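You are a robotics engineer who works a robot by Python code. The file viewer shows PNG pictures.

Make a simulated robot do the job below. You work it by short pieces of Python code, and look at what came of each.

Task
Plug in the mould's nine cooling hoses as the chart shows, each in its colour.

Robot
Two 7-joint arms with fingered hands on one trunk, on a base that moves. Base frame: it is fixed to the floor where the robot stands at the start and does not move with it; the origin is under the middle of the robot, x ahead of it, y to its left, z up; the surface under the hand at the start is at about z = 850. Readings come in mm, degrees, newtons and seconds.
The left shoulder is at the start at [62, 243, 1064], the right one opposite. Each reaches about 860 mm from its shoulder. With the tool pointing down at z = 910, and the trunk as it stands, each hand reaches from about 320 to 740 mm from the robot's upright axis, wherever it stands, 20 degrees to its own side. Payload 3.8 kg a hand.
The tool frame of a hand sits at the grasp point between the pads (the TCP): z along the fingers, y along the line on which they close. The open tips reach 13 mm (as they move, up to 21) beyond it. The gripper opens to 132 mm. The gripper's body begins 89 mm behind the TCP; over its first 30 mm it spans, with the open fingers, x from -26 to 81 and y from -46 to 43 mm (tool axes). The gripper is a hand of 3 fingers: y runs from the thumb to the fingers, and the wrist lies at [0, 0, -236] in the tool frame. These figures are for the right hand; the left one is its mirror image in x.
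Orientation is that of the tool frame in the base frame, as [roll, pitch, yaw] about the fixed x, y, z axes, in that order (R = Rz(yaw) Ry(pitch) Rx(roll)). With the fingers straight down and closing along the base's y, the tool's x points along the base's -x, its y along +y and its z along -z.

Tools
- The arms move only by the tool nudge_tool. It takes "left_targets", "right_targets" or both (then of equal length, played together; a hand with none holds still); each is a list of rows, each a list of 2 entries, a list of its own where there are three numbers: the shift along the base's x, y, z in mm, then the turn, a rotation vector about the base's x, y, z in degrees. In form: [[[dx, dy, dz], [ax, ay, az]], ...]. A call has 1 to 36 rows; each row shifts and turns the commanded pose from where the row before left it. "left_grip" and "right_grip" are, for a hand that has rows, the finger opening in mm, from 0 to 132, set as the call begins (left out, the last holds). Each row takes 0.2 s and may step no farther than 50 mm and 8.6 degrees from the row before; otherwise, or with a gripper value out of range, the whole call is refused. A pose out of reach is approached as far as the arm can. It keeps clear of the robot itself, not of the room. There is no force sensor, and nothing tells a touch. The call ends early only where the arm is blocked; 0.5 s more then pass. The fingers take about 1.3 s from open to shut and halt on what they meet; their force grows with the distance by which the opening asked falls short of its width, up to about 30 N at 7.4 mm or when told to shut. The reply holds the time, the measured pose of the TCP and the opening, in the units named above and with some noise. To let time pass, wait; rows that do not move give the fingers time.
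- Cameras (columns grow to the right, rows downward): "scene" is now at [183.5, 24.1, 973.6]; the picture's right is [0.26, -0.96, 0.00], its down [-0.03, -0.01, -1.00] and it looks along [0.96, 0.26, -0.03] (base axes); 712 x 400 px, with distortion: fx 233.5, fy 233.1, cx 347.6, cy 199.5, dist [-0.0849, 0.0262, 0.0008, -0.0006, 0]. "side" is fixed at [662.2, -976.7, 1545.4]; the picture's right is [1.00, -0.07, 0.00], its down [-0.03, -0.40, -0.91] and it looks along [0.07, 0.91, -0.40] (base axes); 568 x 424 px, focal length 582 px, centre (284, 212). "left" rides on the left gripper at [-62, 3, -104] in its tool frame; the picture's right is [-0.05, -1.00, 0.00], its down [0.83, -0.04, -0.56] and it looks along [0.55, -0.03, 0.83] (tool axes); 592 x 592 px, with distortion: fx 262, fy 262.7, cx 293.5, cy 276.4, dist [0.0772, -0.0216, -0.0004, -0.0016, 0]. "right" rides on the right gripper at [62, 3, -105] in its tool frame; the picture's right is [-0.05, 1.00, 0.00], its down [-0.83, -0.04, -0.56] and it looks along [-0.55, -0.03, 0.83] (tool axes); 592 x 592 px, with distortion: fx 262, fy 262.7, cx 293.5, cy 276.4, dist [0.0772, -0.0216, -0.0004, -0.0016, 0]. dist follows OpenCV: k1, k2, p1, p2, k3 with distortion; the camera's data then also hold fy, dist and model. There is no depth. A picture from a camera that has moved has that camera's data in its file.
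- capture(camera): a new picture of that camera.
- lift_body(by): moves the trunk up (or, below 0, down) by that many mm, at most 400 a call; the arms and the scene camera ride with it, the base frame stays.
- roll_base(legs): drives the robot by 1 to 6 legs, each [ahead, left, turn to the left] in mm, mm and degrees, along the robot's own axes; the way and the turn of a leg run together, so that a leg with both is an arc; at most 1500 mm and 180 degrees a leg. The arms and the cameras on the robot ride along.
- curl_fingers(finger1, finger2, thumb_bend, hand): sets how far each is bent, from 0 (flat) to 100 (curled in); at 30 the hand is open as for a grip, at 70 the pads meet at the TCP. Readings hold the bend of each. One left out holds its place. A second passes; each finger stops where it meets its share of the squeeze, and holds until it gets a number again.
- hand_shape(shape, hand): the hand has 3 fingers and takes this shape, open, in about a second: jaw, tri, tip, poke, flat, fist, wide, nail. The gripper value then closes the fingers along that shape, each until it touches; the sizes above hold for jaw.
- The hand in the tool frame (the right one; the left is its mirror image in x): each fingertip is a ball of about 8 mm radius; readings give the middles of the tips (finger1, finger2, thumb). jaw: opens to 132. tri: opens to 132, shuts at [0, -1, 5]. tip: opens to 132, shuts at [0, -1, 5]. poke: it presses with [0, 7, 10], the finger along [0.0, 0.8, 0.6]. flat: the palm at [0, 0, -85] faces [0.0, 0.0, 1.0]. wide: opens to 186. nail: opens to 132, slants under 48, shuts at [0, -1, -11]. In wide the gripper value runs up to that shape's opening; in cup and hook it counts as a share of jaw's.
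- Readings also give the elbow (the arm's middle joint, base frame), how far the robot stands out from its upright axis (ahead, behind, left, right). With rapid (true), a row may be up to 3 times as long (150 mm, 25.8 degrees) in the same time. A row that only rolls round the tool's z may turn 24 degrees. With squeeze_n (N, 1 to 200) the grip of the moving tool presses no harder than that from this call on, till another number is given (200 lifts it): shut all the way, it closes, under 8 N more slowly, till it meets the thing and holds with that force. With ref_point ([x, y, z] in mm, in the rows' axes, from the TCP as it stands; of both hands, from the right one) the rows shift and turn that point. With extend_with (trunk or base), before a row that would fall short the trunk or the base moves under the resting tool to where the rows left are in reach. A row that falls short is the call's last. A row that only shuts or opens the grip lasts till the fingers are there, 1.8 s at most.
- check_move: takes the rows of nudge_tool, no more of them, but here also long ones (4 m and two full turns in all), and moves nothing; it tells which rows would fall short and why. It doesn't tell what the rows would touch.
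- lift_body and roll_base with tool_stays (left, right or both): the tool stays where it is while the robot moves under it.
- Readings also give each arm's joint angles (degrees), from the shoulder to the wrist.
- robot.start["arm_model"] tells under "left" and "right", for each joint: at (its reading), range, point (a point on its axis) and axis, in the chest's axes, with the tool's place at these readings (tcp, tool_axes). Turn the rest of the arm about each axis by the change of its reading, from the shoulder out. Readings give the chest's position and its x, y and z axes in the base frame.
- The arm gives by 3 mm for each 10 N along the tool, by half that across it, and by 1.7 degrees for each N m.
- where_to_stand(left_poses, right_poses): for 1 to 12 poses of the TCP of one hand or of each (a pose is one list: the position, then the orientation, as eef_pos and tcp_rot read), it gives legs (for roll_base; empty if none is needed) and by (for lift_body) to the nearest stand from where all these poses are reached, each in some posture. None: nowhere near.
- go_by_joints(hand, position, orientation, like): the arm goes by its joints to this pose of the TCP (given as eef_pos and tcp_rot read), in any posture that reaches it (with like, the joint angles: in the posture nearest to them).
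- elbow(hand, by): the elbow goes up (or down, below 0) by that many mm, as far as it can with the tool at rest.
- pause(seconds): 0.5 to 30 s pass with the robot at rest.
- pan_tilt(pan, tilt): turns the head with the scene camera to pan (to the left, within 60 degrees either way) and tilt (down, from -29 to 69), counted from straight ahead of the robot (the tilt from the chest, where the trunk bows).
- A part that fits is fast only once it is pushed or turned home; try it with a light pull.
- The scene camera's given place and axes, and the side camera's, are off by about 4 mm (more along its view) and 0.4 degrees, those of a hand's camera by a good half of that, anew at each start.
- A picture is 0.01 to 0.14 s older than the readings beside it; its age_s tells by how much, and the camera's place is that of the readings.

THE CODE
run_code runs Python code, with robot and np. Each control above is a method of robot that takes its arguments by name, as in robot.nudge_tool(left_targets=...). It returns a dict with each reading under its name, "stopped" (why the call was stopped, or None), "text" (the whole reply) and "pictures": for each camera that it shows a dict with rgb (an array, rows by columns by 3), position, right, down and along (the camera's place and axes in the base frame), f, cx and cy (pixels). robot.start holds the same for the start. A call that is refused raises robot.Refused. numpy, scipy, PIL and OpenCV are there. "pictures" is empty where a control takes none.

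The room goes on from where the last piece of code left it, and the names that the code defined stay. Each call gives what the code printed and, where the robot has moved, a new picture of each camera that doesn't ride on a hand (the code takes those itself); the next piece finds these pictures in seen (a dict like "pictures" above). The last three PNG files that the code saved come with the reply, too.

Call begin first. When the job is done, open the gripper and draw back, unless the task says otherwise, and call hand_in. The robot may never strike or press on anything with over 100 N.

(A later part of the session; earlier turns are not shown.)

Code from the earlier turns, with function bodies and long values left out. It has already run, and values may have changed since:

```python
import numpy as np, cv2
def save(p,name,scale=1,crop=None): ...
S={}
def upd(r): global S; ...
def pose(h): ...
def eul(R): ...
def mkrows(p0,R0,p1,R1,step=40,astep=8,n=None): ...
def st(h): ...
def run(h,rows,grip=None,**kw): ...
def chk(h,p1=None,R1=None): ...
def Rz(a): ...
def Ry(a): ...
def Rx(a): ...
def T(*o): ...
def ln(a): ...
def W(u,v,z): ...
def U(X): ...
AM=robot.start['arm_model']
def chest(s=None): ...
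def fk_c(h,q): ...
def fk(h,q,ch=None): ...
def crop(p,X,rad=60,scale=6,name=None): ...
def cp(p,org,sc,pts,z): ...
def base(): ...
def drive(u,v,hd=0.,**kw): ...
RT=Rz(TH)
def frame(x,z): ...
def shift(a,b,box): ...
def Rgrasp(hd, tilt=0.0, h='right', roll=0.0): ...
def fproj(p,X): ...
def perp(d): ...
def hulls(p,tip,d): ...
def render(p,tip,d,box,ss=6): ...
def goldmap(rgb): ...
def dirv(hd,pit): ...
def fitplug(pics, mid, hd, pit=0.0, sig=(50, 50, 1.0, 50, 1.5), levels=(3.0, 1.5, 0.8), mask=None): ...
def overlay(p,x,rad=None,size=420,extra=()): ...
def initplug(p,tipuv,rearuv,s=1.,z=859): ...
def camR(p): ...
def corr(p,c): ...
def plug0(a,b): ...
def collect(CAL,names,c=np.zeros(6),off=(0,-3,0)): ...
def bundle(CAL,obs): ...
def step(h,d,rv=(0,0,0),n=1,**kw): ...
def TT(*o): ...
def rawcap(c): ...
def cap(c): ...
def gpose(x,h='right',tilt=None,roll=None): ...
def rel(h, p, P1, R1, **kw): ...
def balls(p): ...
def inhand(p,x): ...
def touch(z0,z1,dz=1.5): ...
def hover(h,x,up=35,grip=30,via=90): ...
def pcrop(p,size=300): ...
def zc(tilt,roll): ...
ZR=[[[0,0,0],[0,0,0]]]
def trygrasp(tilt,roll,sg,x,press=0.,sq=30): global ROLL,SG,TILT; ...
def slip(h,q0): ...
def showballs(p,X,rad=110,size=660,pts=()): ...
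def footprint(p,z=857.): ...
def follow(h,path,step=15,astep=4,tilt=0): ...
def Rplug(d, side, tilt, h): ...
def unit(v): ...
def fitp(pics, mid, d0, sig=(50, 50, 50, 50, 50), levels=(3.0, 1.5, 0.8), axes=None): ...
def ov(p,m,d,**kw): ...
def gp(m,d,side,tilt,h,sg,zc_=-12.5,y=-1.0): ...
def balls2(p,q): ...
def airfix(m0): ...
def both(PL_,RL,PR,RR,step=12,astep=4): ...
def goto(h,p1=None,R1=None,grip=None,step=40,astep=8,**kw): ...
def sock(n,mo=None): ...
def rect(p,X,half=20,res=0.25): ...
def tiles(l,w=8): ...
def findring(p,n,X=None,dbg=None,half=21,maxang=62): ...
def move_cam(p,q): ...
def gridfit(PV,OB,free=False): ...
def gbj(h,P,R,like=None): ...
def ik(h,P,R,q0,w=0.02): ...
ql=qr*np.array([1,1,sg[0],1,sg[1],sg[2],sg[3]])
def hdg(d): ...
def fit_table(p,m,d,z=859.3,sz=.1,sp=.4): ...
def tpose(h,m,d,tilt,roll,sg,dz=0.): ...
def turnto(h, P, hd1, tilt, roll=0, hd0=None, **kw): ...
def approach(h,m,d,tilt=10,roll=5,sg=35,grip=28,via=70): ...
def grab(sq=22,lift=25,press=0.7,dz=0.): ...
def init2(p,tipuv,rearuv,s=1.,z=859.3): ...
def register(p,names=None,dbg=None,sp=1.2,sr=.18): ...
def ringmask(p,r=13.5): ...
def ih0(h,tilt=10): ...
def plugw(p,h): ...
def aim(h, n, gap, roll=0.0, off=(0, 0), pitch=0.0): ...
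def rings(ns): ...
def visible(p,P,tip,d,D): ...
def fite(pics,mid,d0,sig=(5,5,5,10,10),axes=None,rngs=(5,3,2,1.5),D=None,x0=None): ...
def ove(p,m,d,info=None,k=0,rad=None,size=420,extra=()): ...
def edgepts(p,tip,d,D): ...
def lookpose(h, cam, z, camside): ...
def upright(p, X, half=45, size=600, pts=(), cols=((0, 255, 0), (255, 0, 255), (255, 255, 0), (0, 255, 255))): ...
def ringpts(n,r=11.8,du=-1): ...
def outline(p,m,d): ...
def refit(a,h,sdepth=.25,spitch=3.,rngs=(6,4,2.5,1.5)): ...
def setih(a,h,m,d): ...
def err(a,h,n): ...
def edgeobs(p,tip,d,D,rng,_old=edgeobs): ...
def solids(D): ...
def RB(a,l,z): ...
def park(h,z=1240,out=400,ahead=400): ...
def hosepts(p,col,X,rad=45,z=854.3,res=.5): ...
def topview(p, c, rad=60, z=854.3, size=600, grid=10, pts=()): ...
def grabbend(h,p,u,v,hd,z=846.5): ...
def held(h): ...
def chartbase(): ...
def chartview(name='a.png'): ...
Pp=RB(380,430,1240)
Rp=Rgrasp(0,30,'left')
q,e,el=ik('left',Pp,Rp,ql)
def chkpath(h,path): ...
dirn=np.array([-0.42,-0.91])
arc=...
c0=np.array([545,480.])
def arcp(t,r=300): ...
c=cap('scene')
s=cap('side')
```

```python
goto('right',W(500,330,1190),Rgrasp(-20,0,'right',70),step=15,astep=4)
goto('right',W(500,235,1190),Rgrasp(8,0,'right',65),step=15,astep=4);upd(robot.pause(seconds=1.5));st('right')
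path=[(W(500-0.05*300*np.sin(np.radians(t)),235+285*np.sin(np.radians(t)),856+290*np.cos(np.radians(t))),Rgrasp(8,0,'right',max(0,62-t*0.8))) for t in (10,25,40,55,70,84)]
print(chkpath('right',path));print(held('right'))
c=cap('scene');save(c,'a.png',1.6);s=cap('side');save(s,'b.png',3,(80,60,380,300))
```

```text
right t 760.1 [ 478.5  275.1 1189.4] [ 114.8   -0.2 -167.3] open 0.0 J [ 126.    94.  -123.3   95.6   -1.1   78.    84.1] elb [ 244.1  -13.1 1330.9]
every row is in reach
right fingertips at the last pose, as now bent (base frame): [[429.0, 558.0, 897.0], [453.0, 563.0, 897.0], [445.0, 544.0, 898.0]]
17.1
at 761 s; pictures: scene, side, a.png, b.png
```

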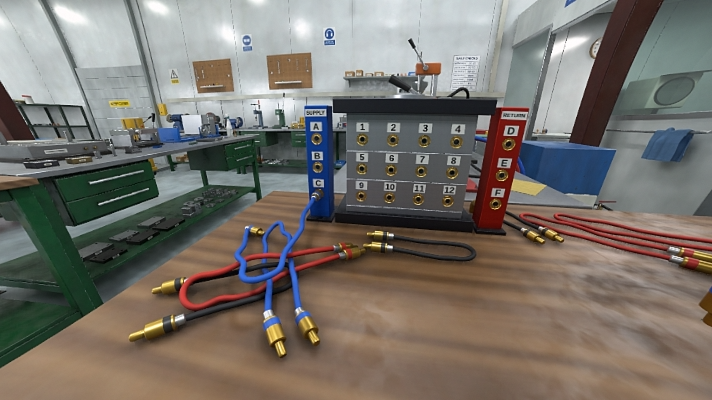

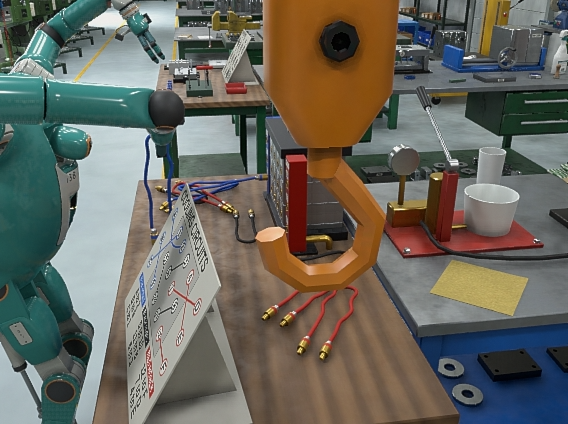

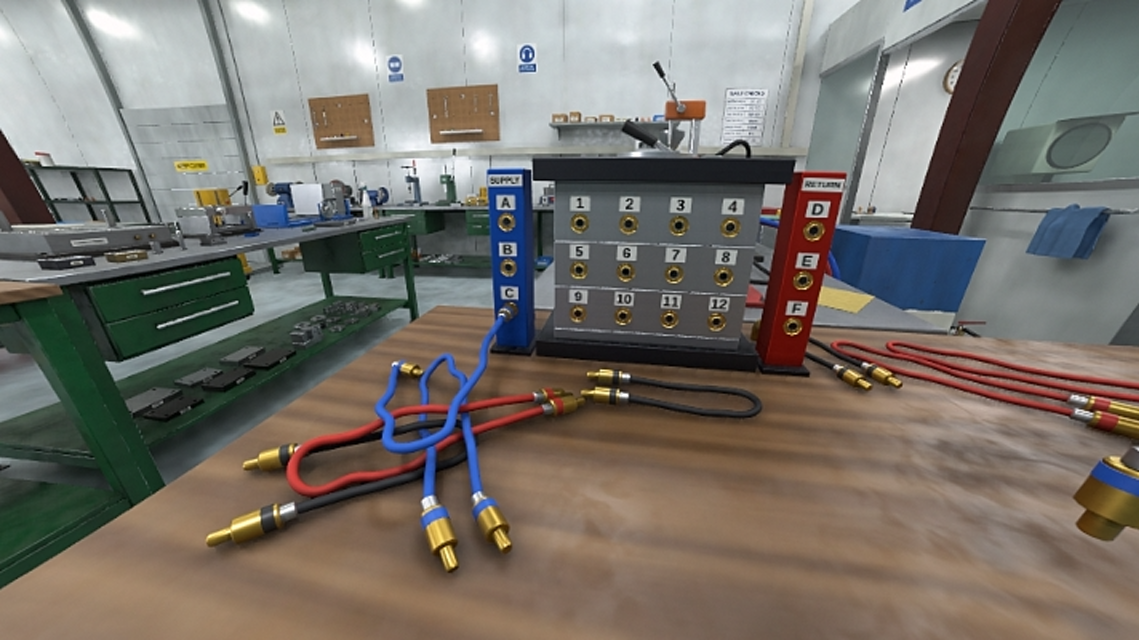

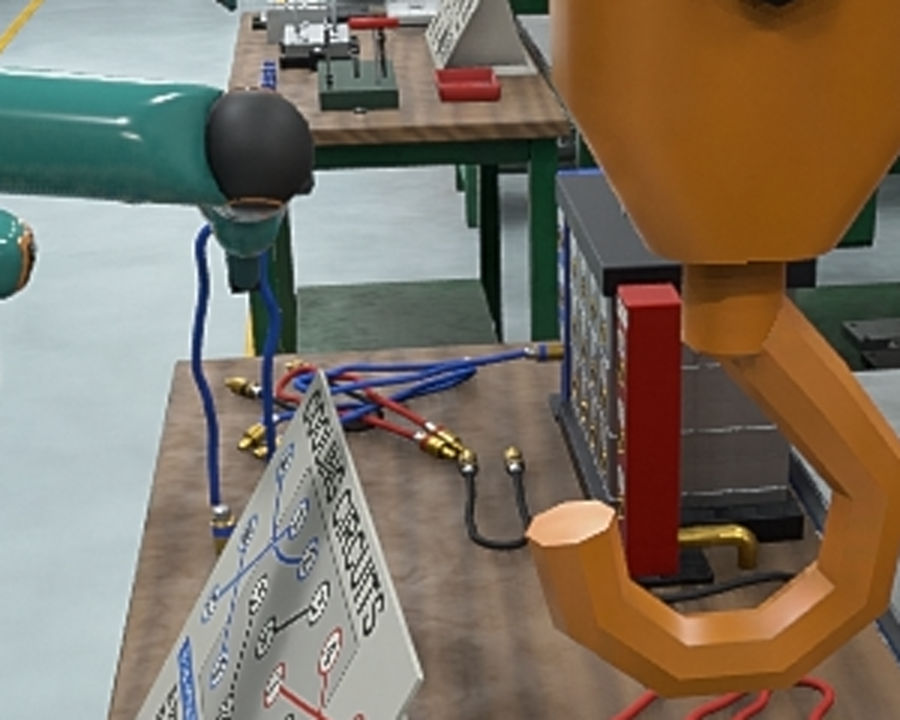

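```python
goto('right',W(495,205,1175),None,step=12)
for t,r in ((8,300),(20,294),(35,288),(50,284),(65,282),(78,282)):
    goto('right',W(495-20*np.sin(np.radians(t)),205+r*np.sin(np.radians(t)),856+r*np.cos(np.radians(t))),Rgrasp(8,0,'right',max(0,64-t*0.8)),step=14,astep=4)
st('right');print(held('right'))
c=cap('scene');save(c,'a.png',1.6);p=cap('right');save(topview(p,(500,350),rad=250,z=855,size=800,grid=50),'b.png')
```

```text
right t 775.1 [433.4 518.2 915.8] [ 177.8    0.  -167.3] open 0.0 J [ 138.9   17.4 -136.3  107.3  -32.8   27.5  142.2] elb [ 353.3  362.5 1399.4]
17.1
at 775 s; pictures: scene, side, a.png, b.png
```

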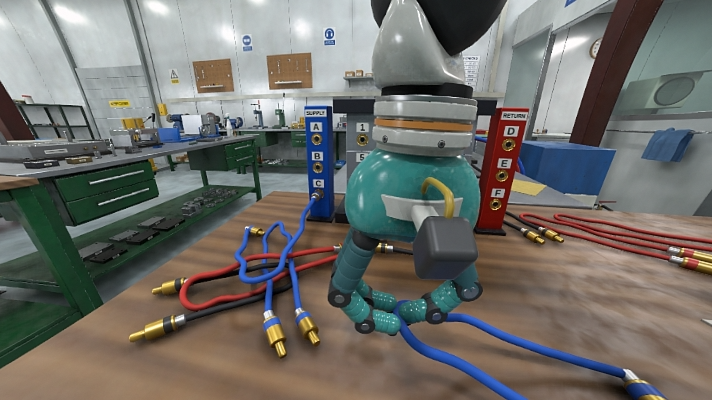

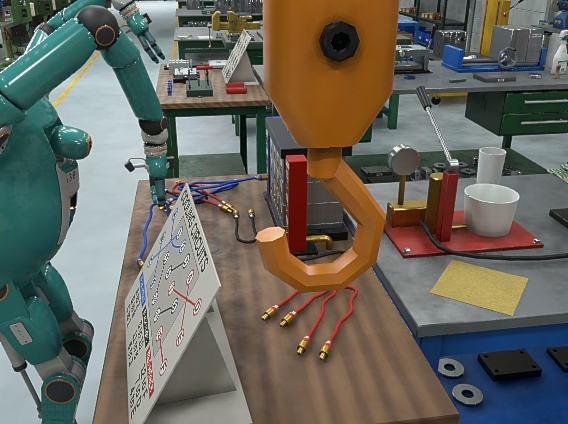

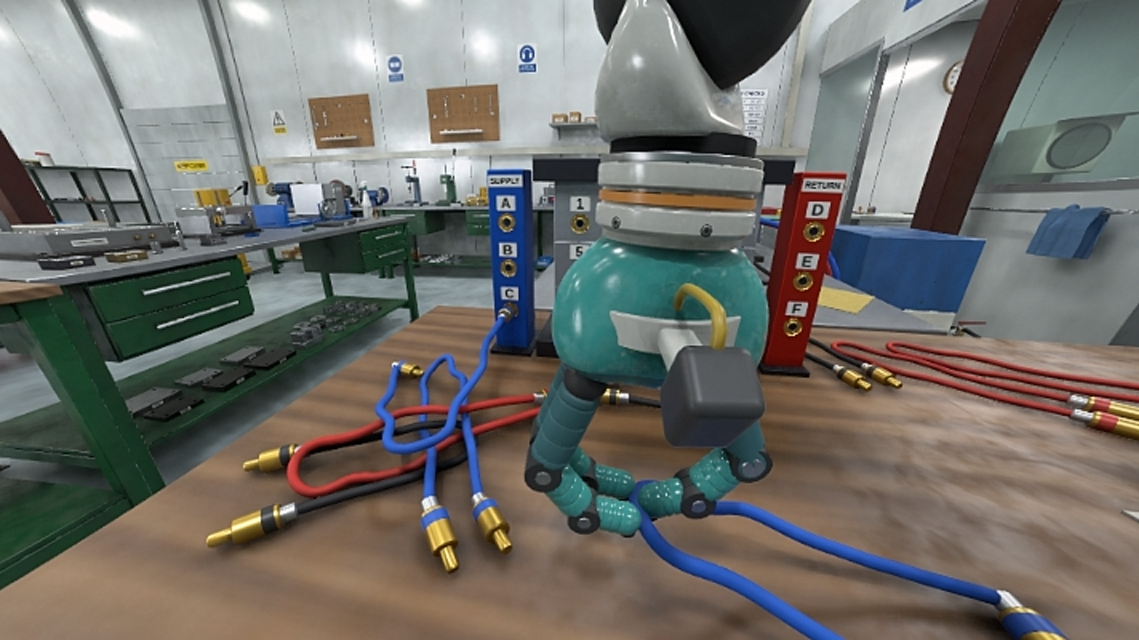

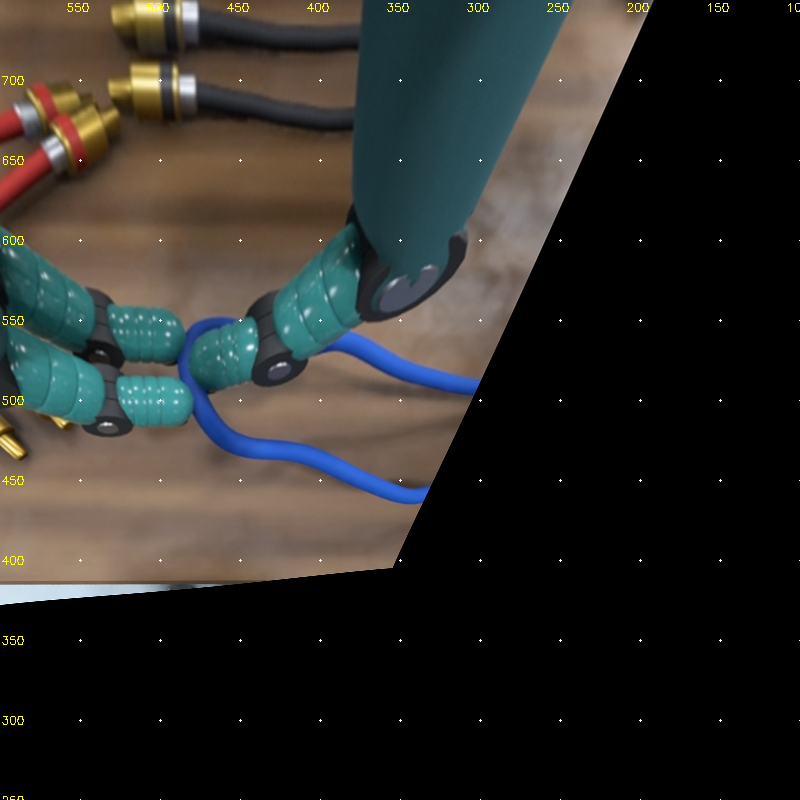

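```python
goto('right',W(475,482,862),Rgrasp(8,0,'right',0),step=12)
run('right',ZR,grip=26);step('right',[0,0,50],n=4)
goto('right',W(520,400,1120),Rgrasp(0,0,'right',0),step=30)
st('right');p=cap('right');save(topview(p,(600,400),rad=300,z=855,size=900,grid=50),'a.png')
```

```text
right t 781.7 [ 485.1  439.2 1120.8] [-179.7    0.1 -175.5] open 25.2 J [ 149.3   44.6 -128.5  100.6  -35.3   64.1  140.4] elb [ 311.3  223.6 1464.6]
at 782 s; pictures: scene, side, a.png
```

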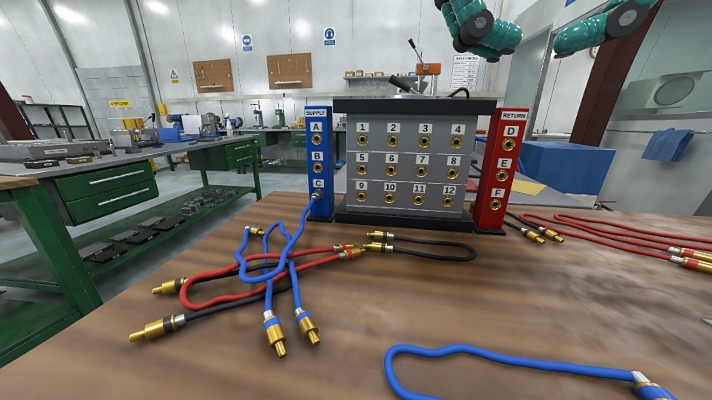

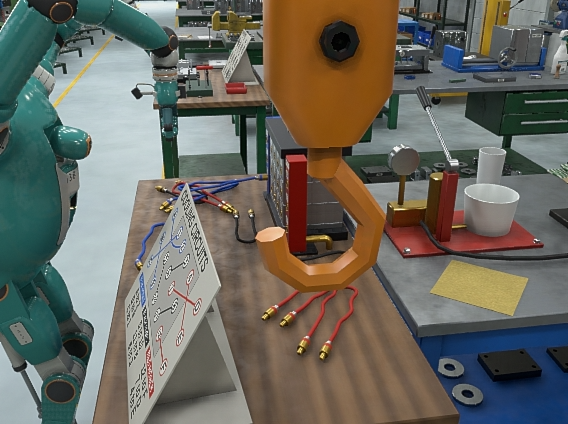

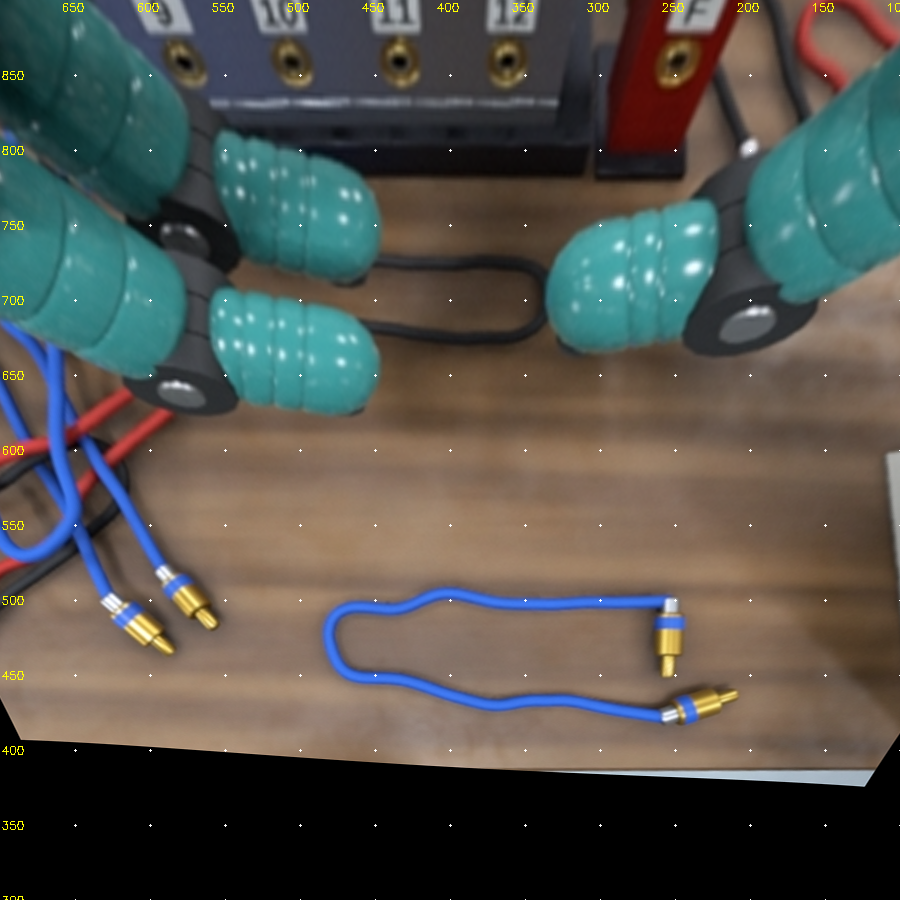

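```python
drive(150,520,0)
Pp=W(620,540,1060);Rp=Rgrasp(-50,0,'right')
q,e,el=ik('right',Pp,Rp,ql);print(q,e,U(el))
gbj('right',Pp,Rp,like=q)
upd(robot.hand_shape(shape='jaw',hand='right'));run('right',ZR,grip=70)
goto('right',W(625,570,950),Rp,step=25);st('right')
p=cap('right');save(p,'a.png',1.5);save(topview(p,(640,550),rad=110,z=862,size=880,grid=20),'b.png')
```

```text
base (array([146.83, 520.32]), -0.10000000000000053) [457.0, 280.0, 617.0, 351.0]
[114.34  30.91 -87.41  75.91 112.19 -84.98  26.38] 0.013980531923287094 [ 475.72  278.44 1311.25]
right t 788.6 [ 574.1  588.3 1061.7] [179.9  -0.1 134.6] open 26.4 J [115.6  31.1 -89.6  75.8 114.1 -83.6  25.6] elb [ 446.2  319.4 1318.4]
right t 793.2 [574.7 620.1 950.9] [179.9  -0.1 134.6] open 70.3 J [106.3  22.3 -92.4  71.7 106.2 -75.6  27.9] elb [ 462.1  353.  1251.2]
at 793 s; pictures: scene, side, a.png, b.png
```

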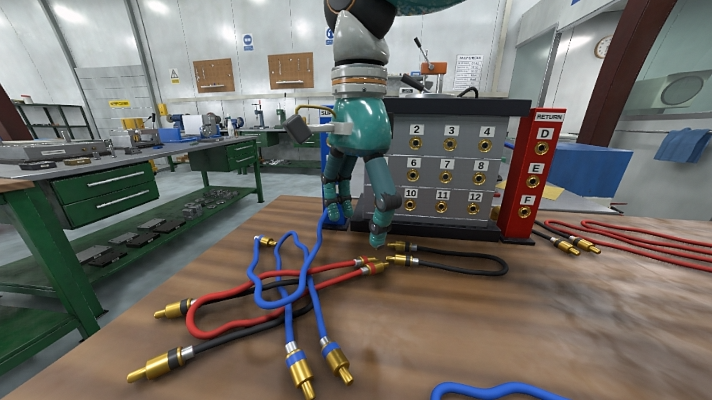

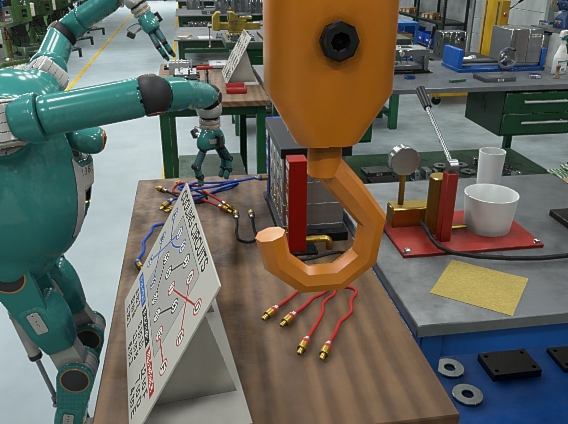

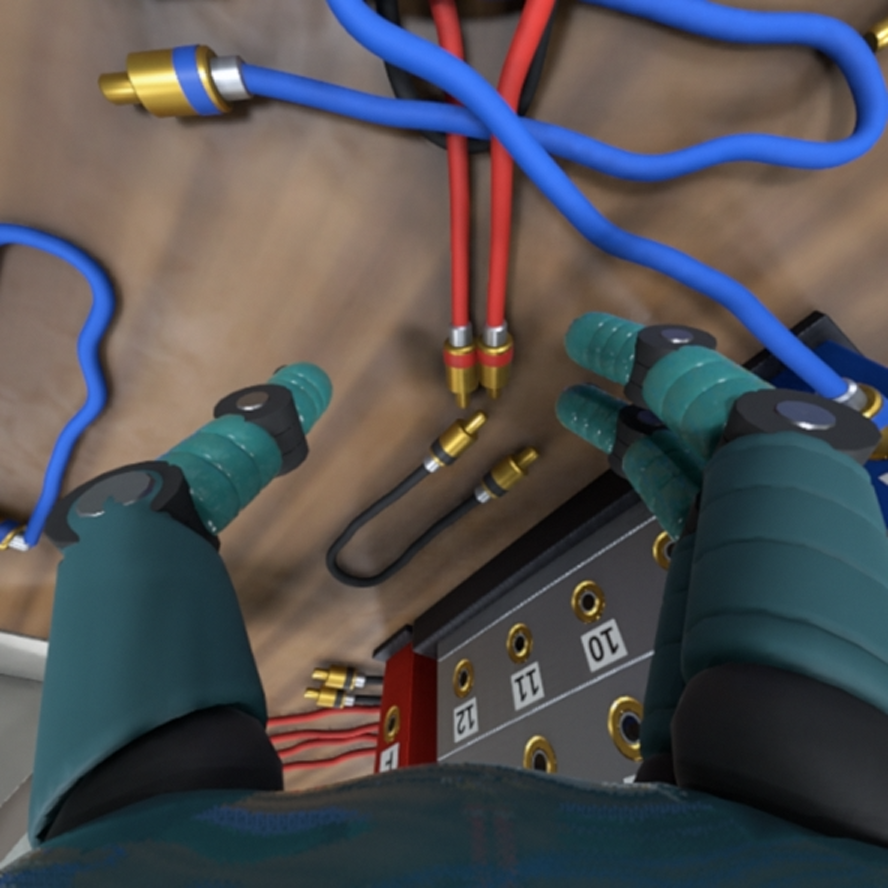

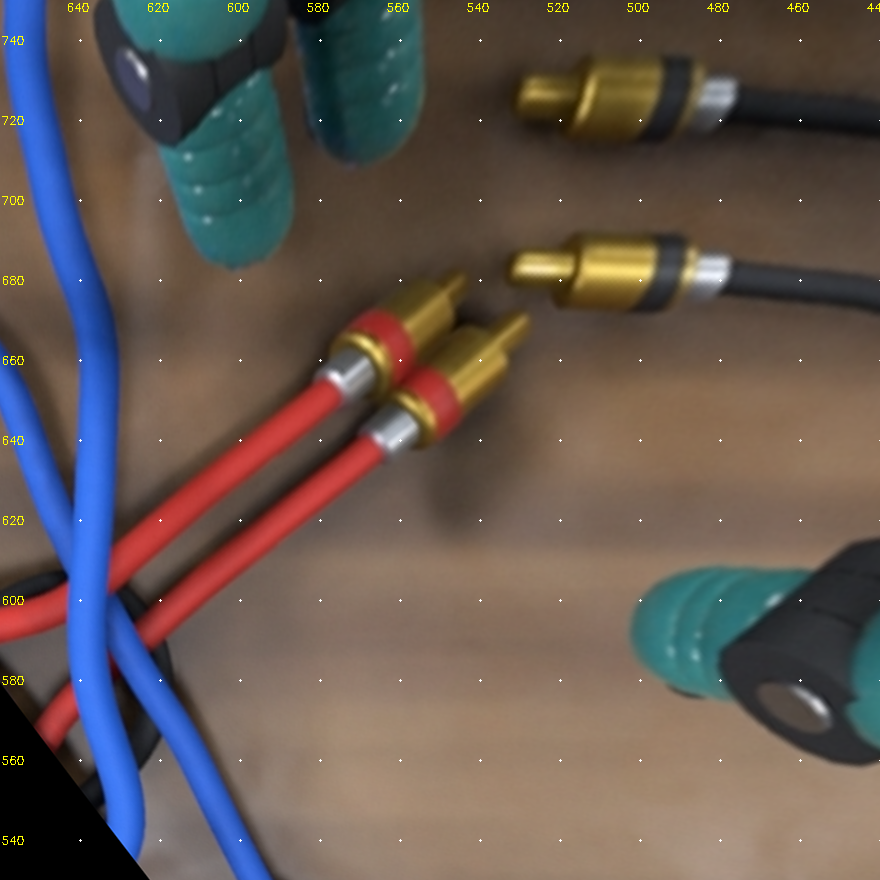

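```python
t=[crop(p,W(598,632,868),rad=60,scale=5)]
goto('right',W(640,590,975),Rgrasp(-20,0,'right'),step=25);p2=cap('right');t.append(crop(p2,W(598,632,868),rad=60,scale=5))
save(np.hstack(t),'a.png');save(p2,'b.png',1.5)
c=cap('scene');save(crop(c,W(580,640,868),rad=70,scale=7),'c.png')
```

```text
at 795 s; pictures: scene, side, a.png, b.png, c.png
```

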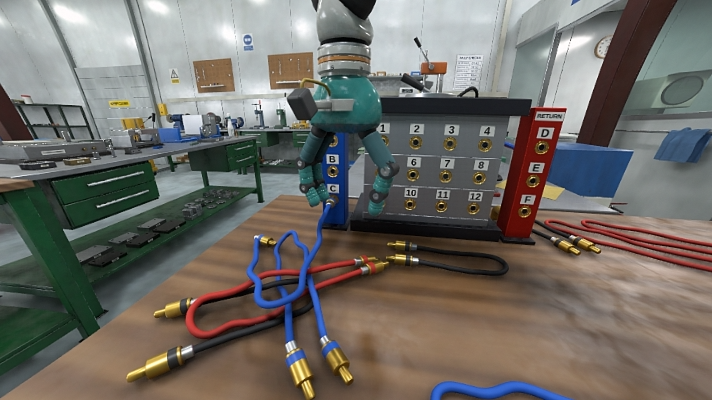

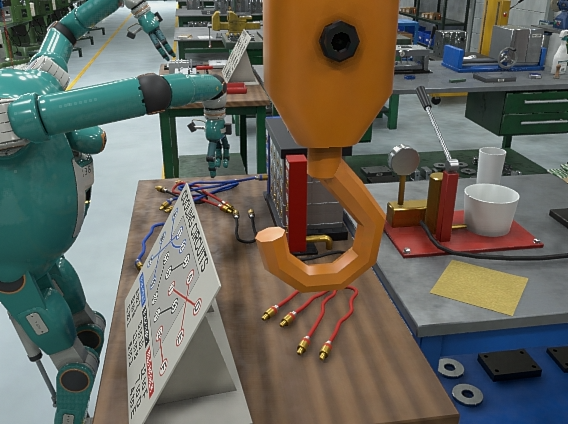

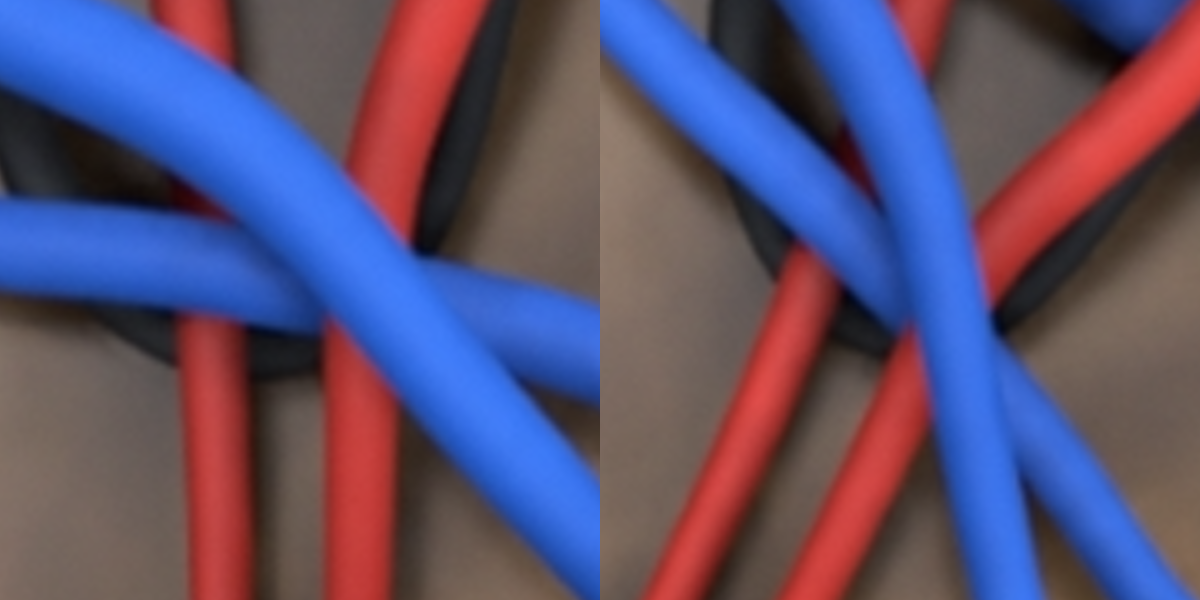

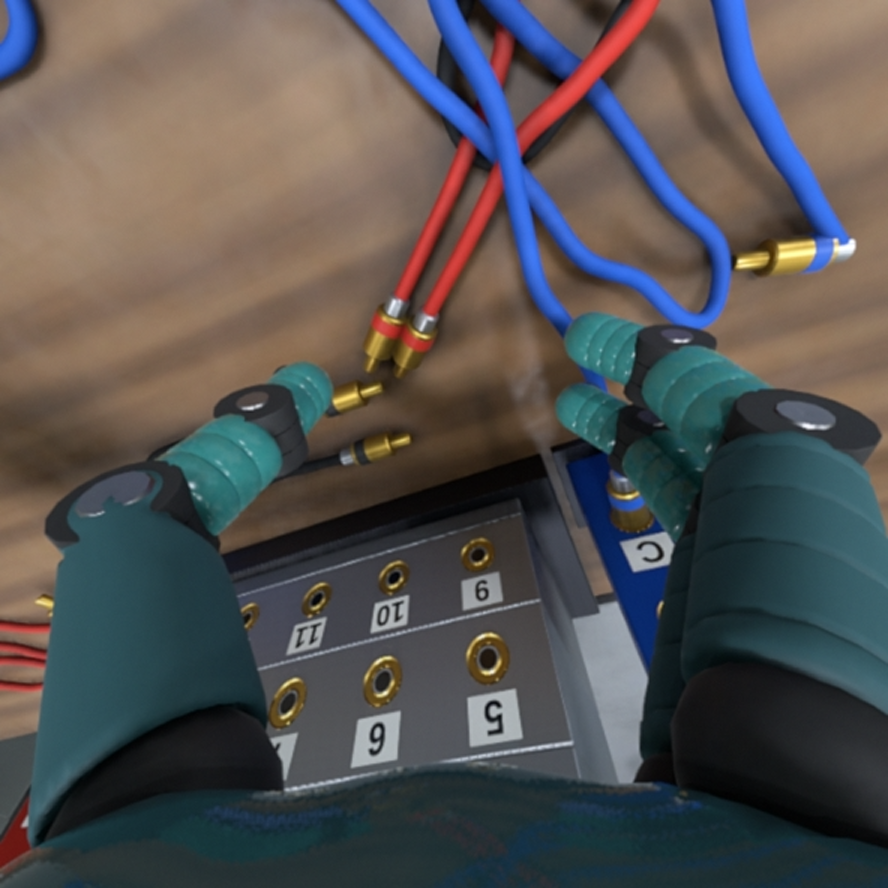

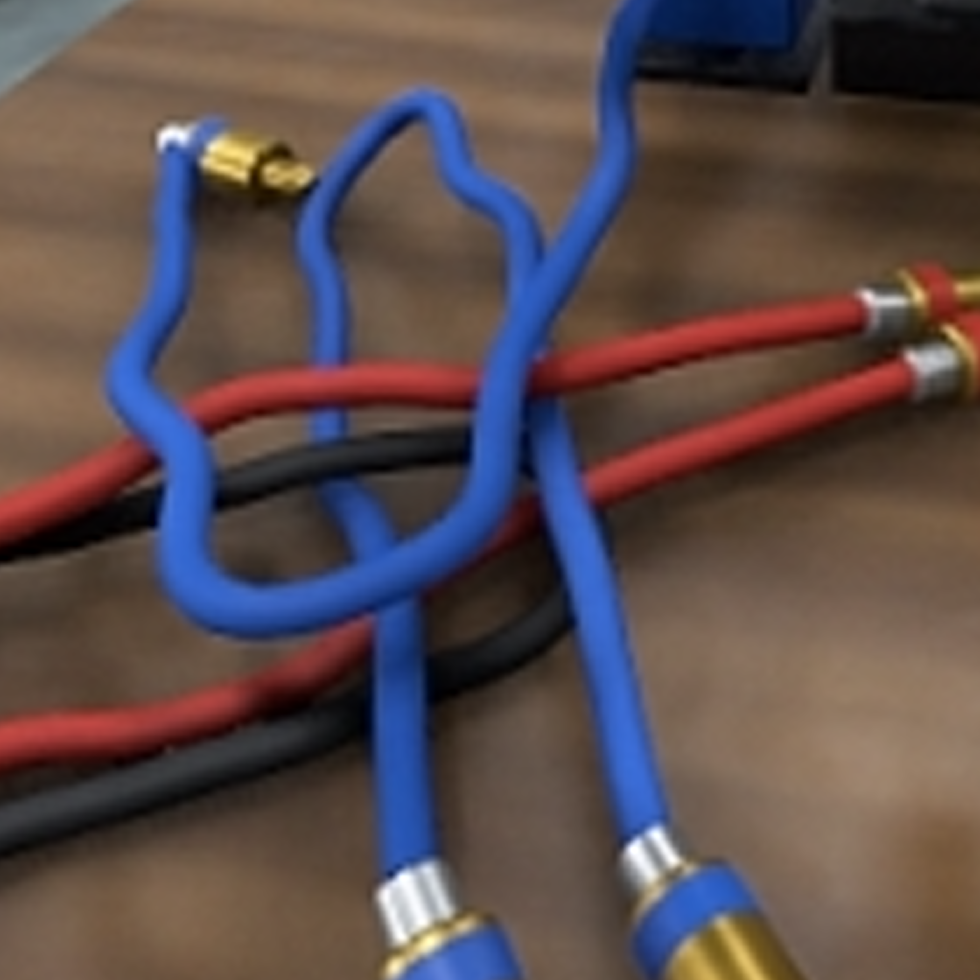

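```python
goto('right',W(540,600,990),Rgrasp(35,0,'right'),step=25)
upd(robot.hand_shape(shape='nail',hand='right'));run('right',ZR,grip=66)
goto('right',W(520,612,935),Rgrasp(35,0,'right'),step=20);st('right')
p=cap('right');save(topview(p,(540,630),rad=110,z=861,size=880,grid=20,pts=footprint(p,861)),'a.png');save(p,'b.png',1.5)
```

```text
right t 801.0 [467.9 652.6 935.5] [-179.9   -0.1 -140.2] open 66.0 J [104.5  19.9 -87.7  89.9  98.4 -75.7 -35.6] elb [ 459.   364.7 1240.4]
at 801 s; pictures: scene, side, a.png, b.png
```

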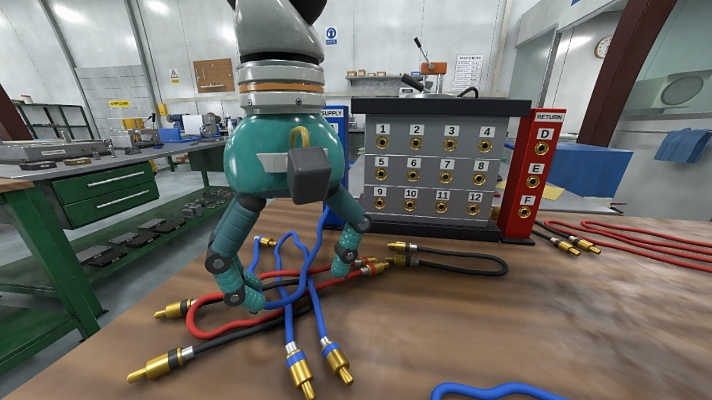

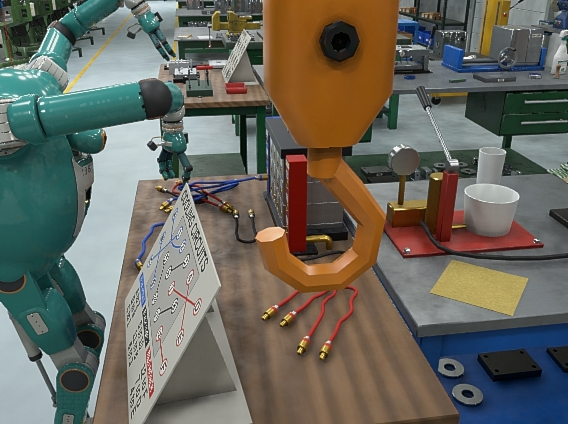

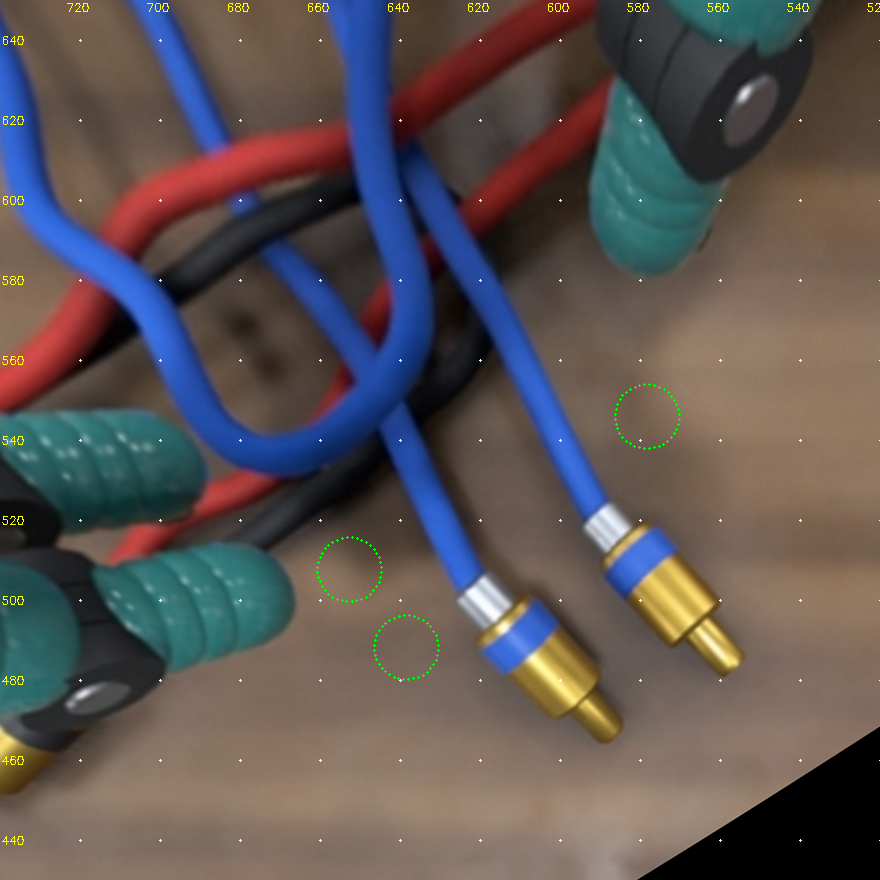

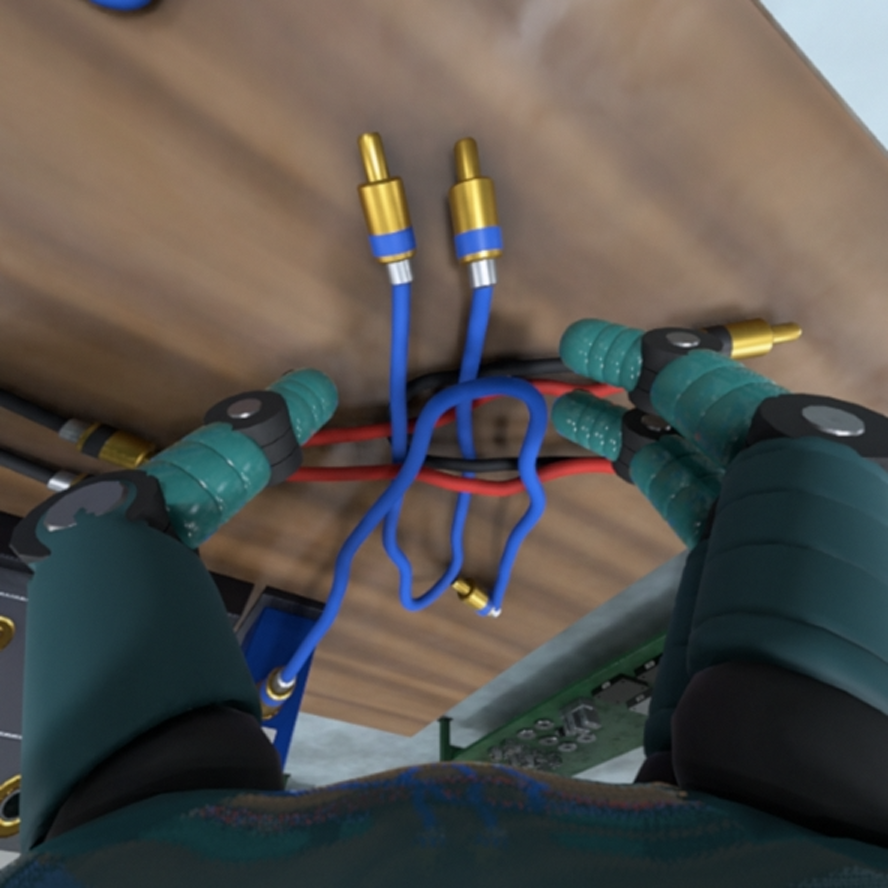

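```python
print(S['right_fingertips'])
rel('right',p,W(521,611,900),Rgrasp(32,0,'right'),grip=54,step=15);print(S['right_fingertips'])
goto('right',np.array([*pose('right')[0][:2],872]),None,step=10)
t=[pcrop(cap('right'))]
run('right',ZR,grip=44);print(S['right_fingertips'],pose('right')[0]);t.append(pcrop(cap('right')))
p=cap('right');save(p,'a.png',1.5)
```

```text
[[12.2, 39.9, 0.9], [-11.9, 40.4, 0.9], [-0.6, -42.5, 0.2]]
[[11.8, 33.0, -5.8], [-12.3, 32.8, -6.0], [-0.1, -34.9, -6.1]]
[[12.0, 29.0, -11.5], [-12.4, 29.4, -10.7], [0.9, -31.1, -12.3]] [468.6 650.2 871.4]
at 804 s; pictures: scene, side, a.png
```

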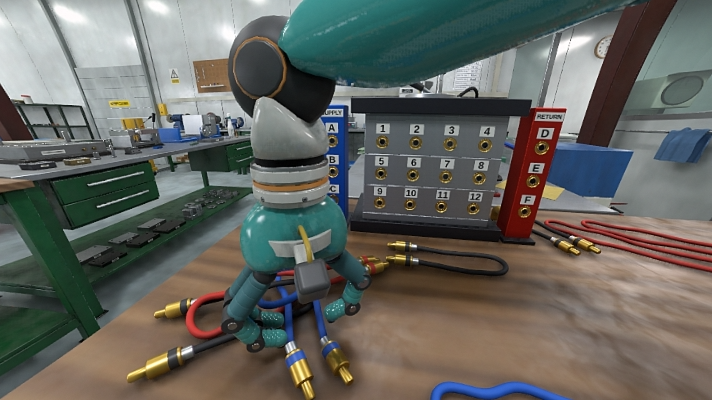

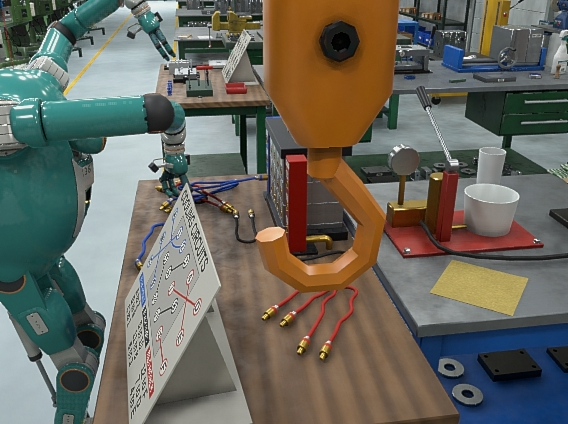

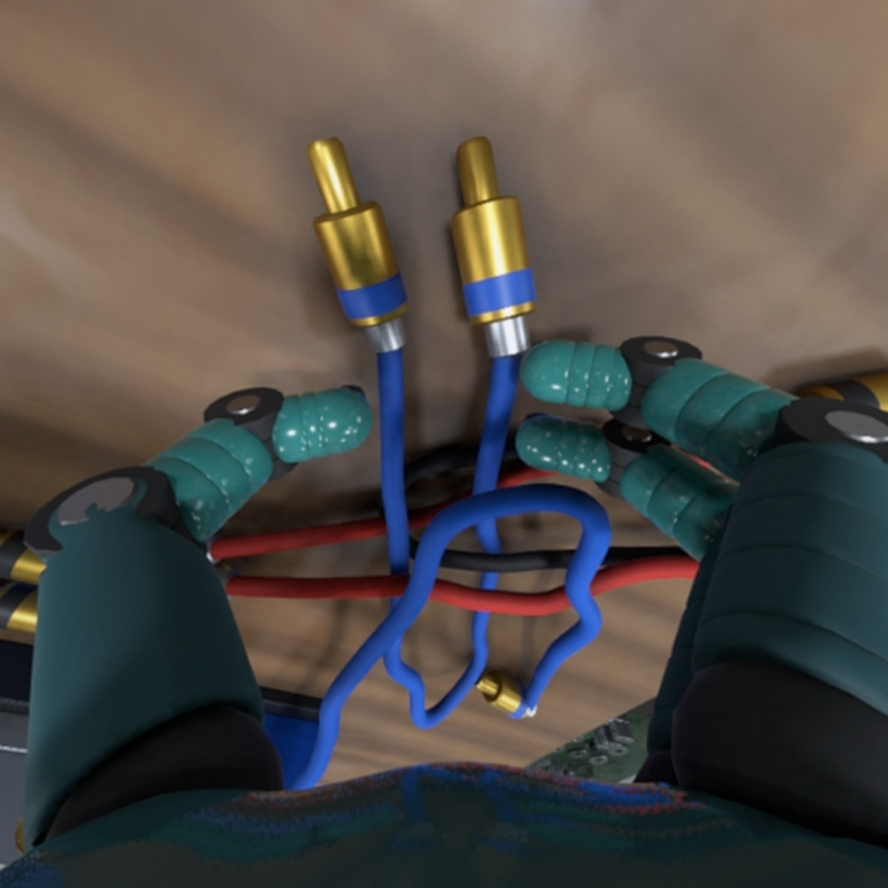

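```python
goto('right',np.array([*pose('right')[0][:2],852.5]),None,step=7)
t=[cap('right')['rgb'][80:480,100:500]]
run('right',ZR,grip=0,squeeze_n=12);upd(robot.pause(seconds=1.5));print(S['right_fingertips'],S['right_opening']);t.append(cap('right')['rgb'][80:480,100:500])
step('right',RT@np.array([-18,-16,18]),n=3);print(S['right_fingertips'],S['right_opening']);t.append(cap('right')['rgb'][80:480,100:500])
save(np.hstack(t),'a.png',1.3)
```

```text
[[11.6, 13.4, -11.0], [-11.5, 8.0, -10.6], [0.3, -12.8, -12.3]] 6.7
[[12.5, 12.5, -12.2], [-11.9, 7.8, -10.1], [0.6, -11.7, -11.6]] 5.2
at 809 s; pictures: scene, side, a.png
```

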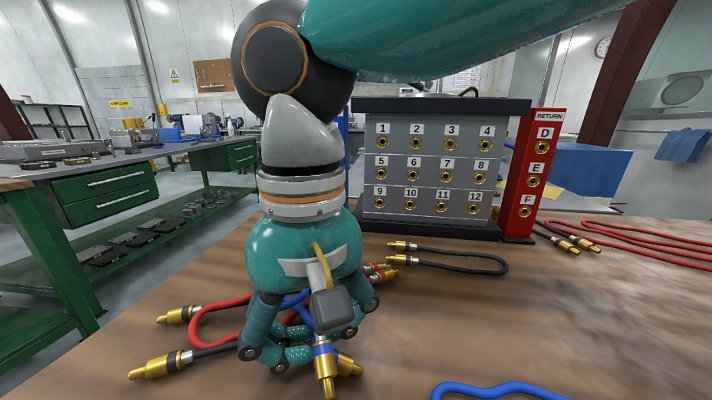

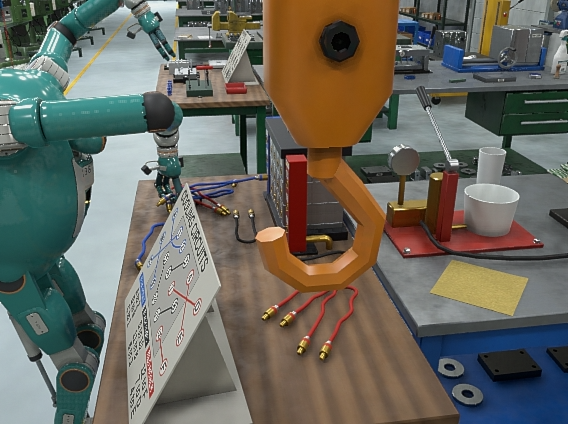

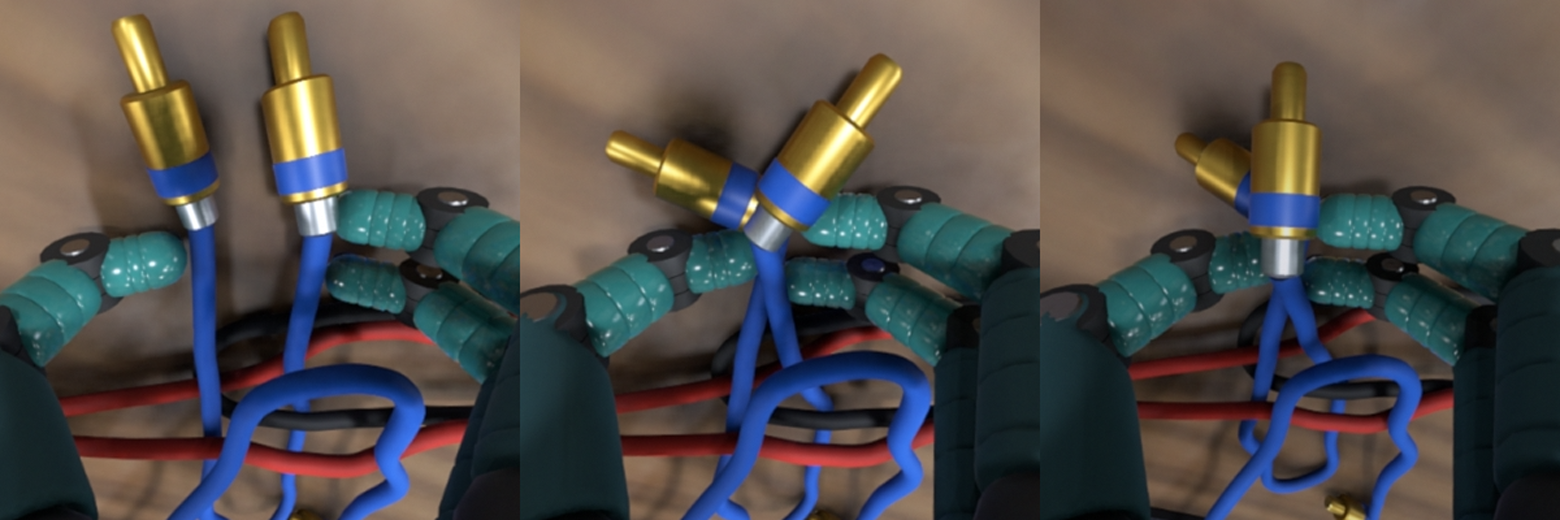

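```python
run('right',ZR,grip=0,squeeze_n=18)
step('right',RT@np.array([-38,-35,8]),n=6);print(S['right_fingertips'],S['right_opening'],U(pose('right')[0]))
p=cap('right');save(p,'a.png',1.5);c=cap('scene');save(c,'b.png',3,(100,180,480,400))
```

```text
[[11.9, 12.3, -11.0], [-11.8, 6.9, -8.4], [0.6, -11.6, -10.4]] 2.9 [464.77 559.1  879.5 ]
at 812 s; pictures: scene, side, a.png, b.png
```

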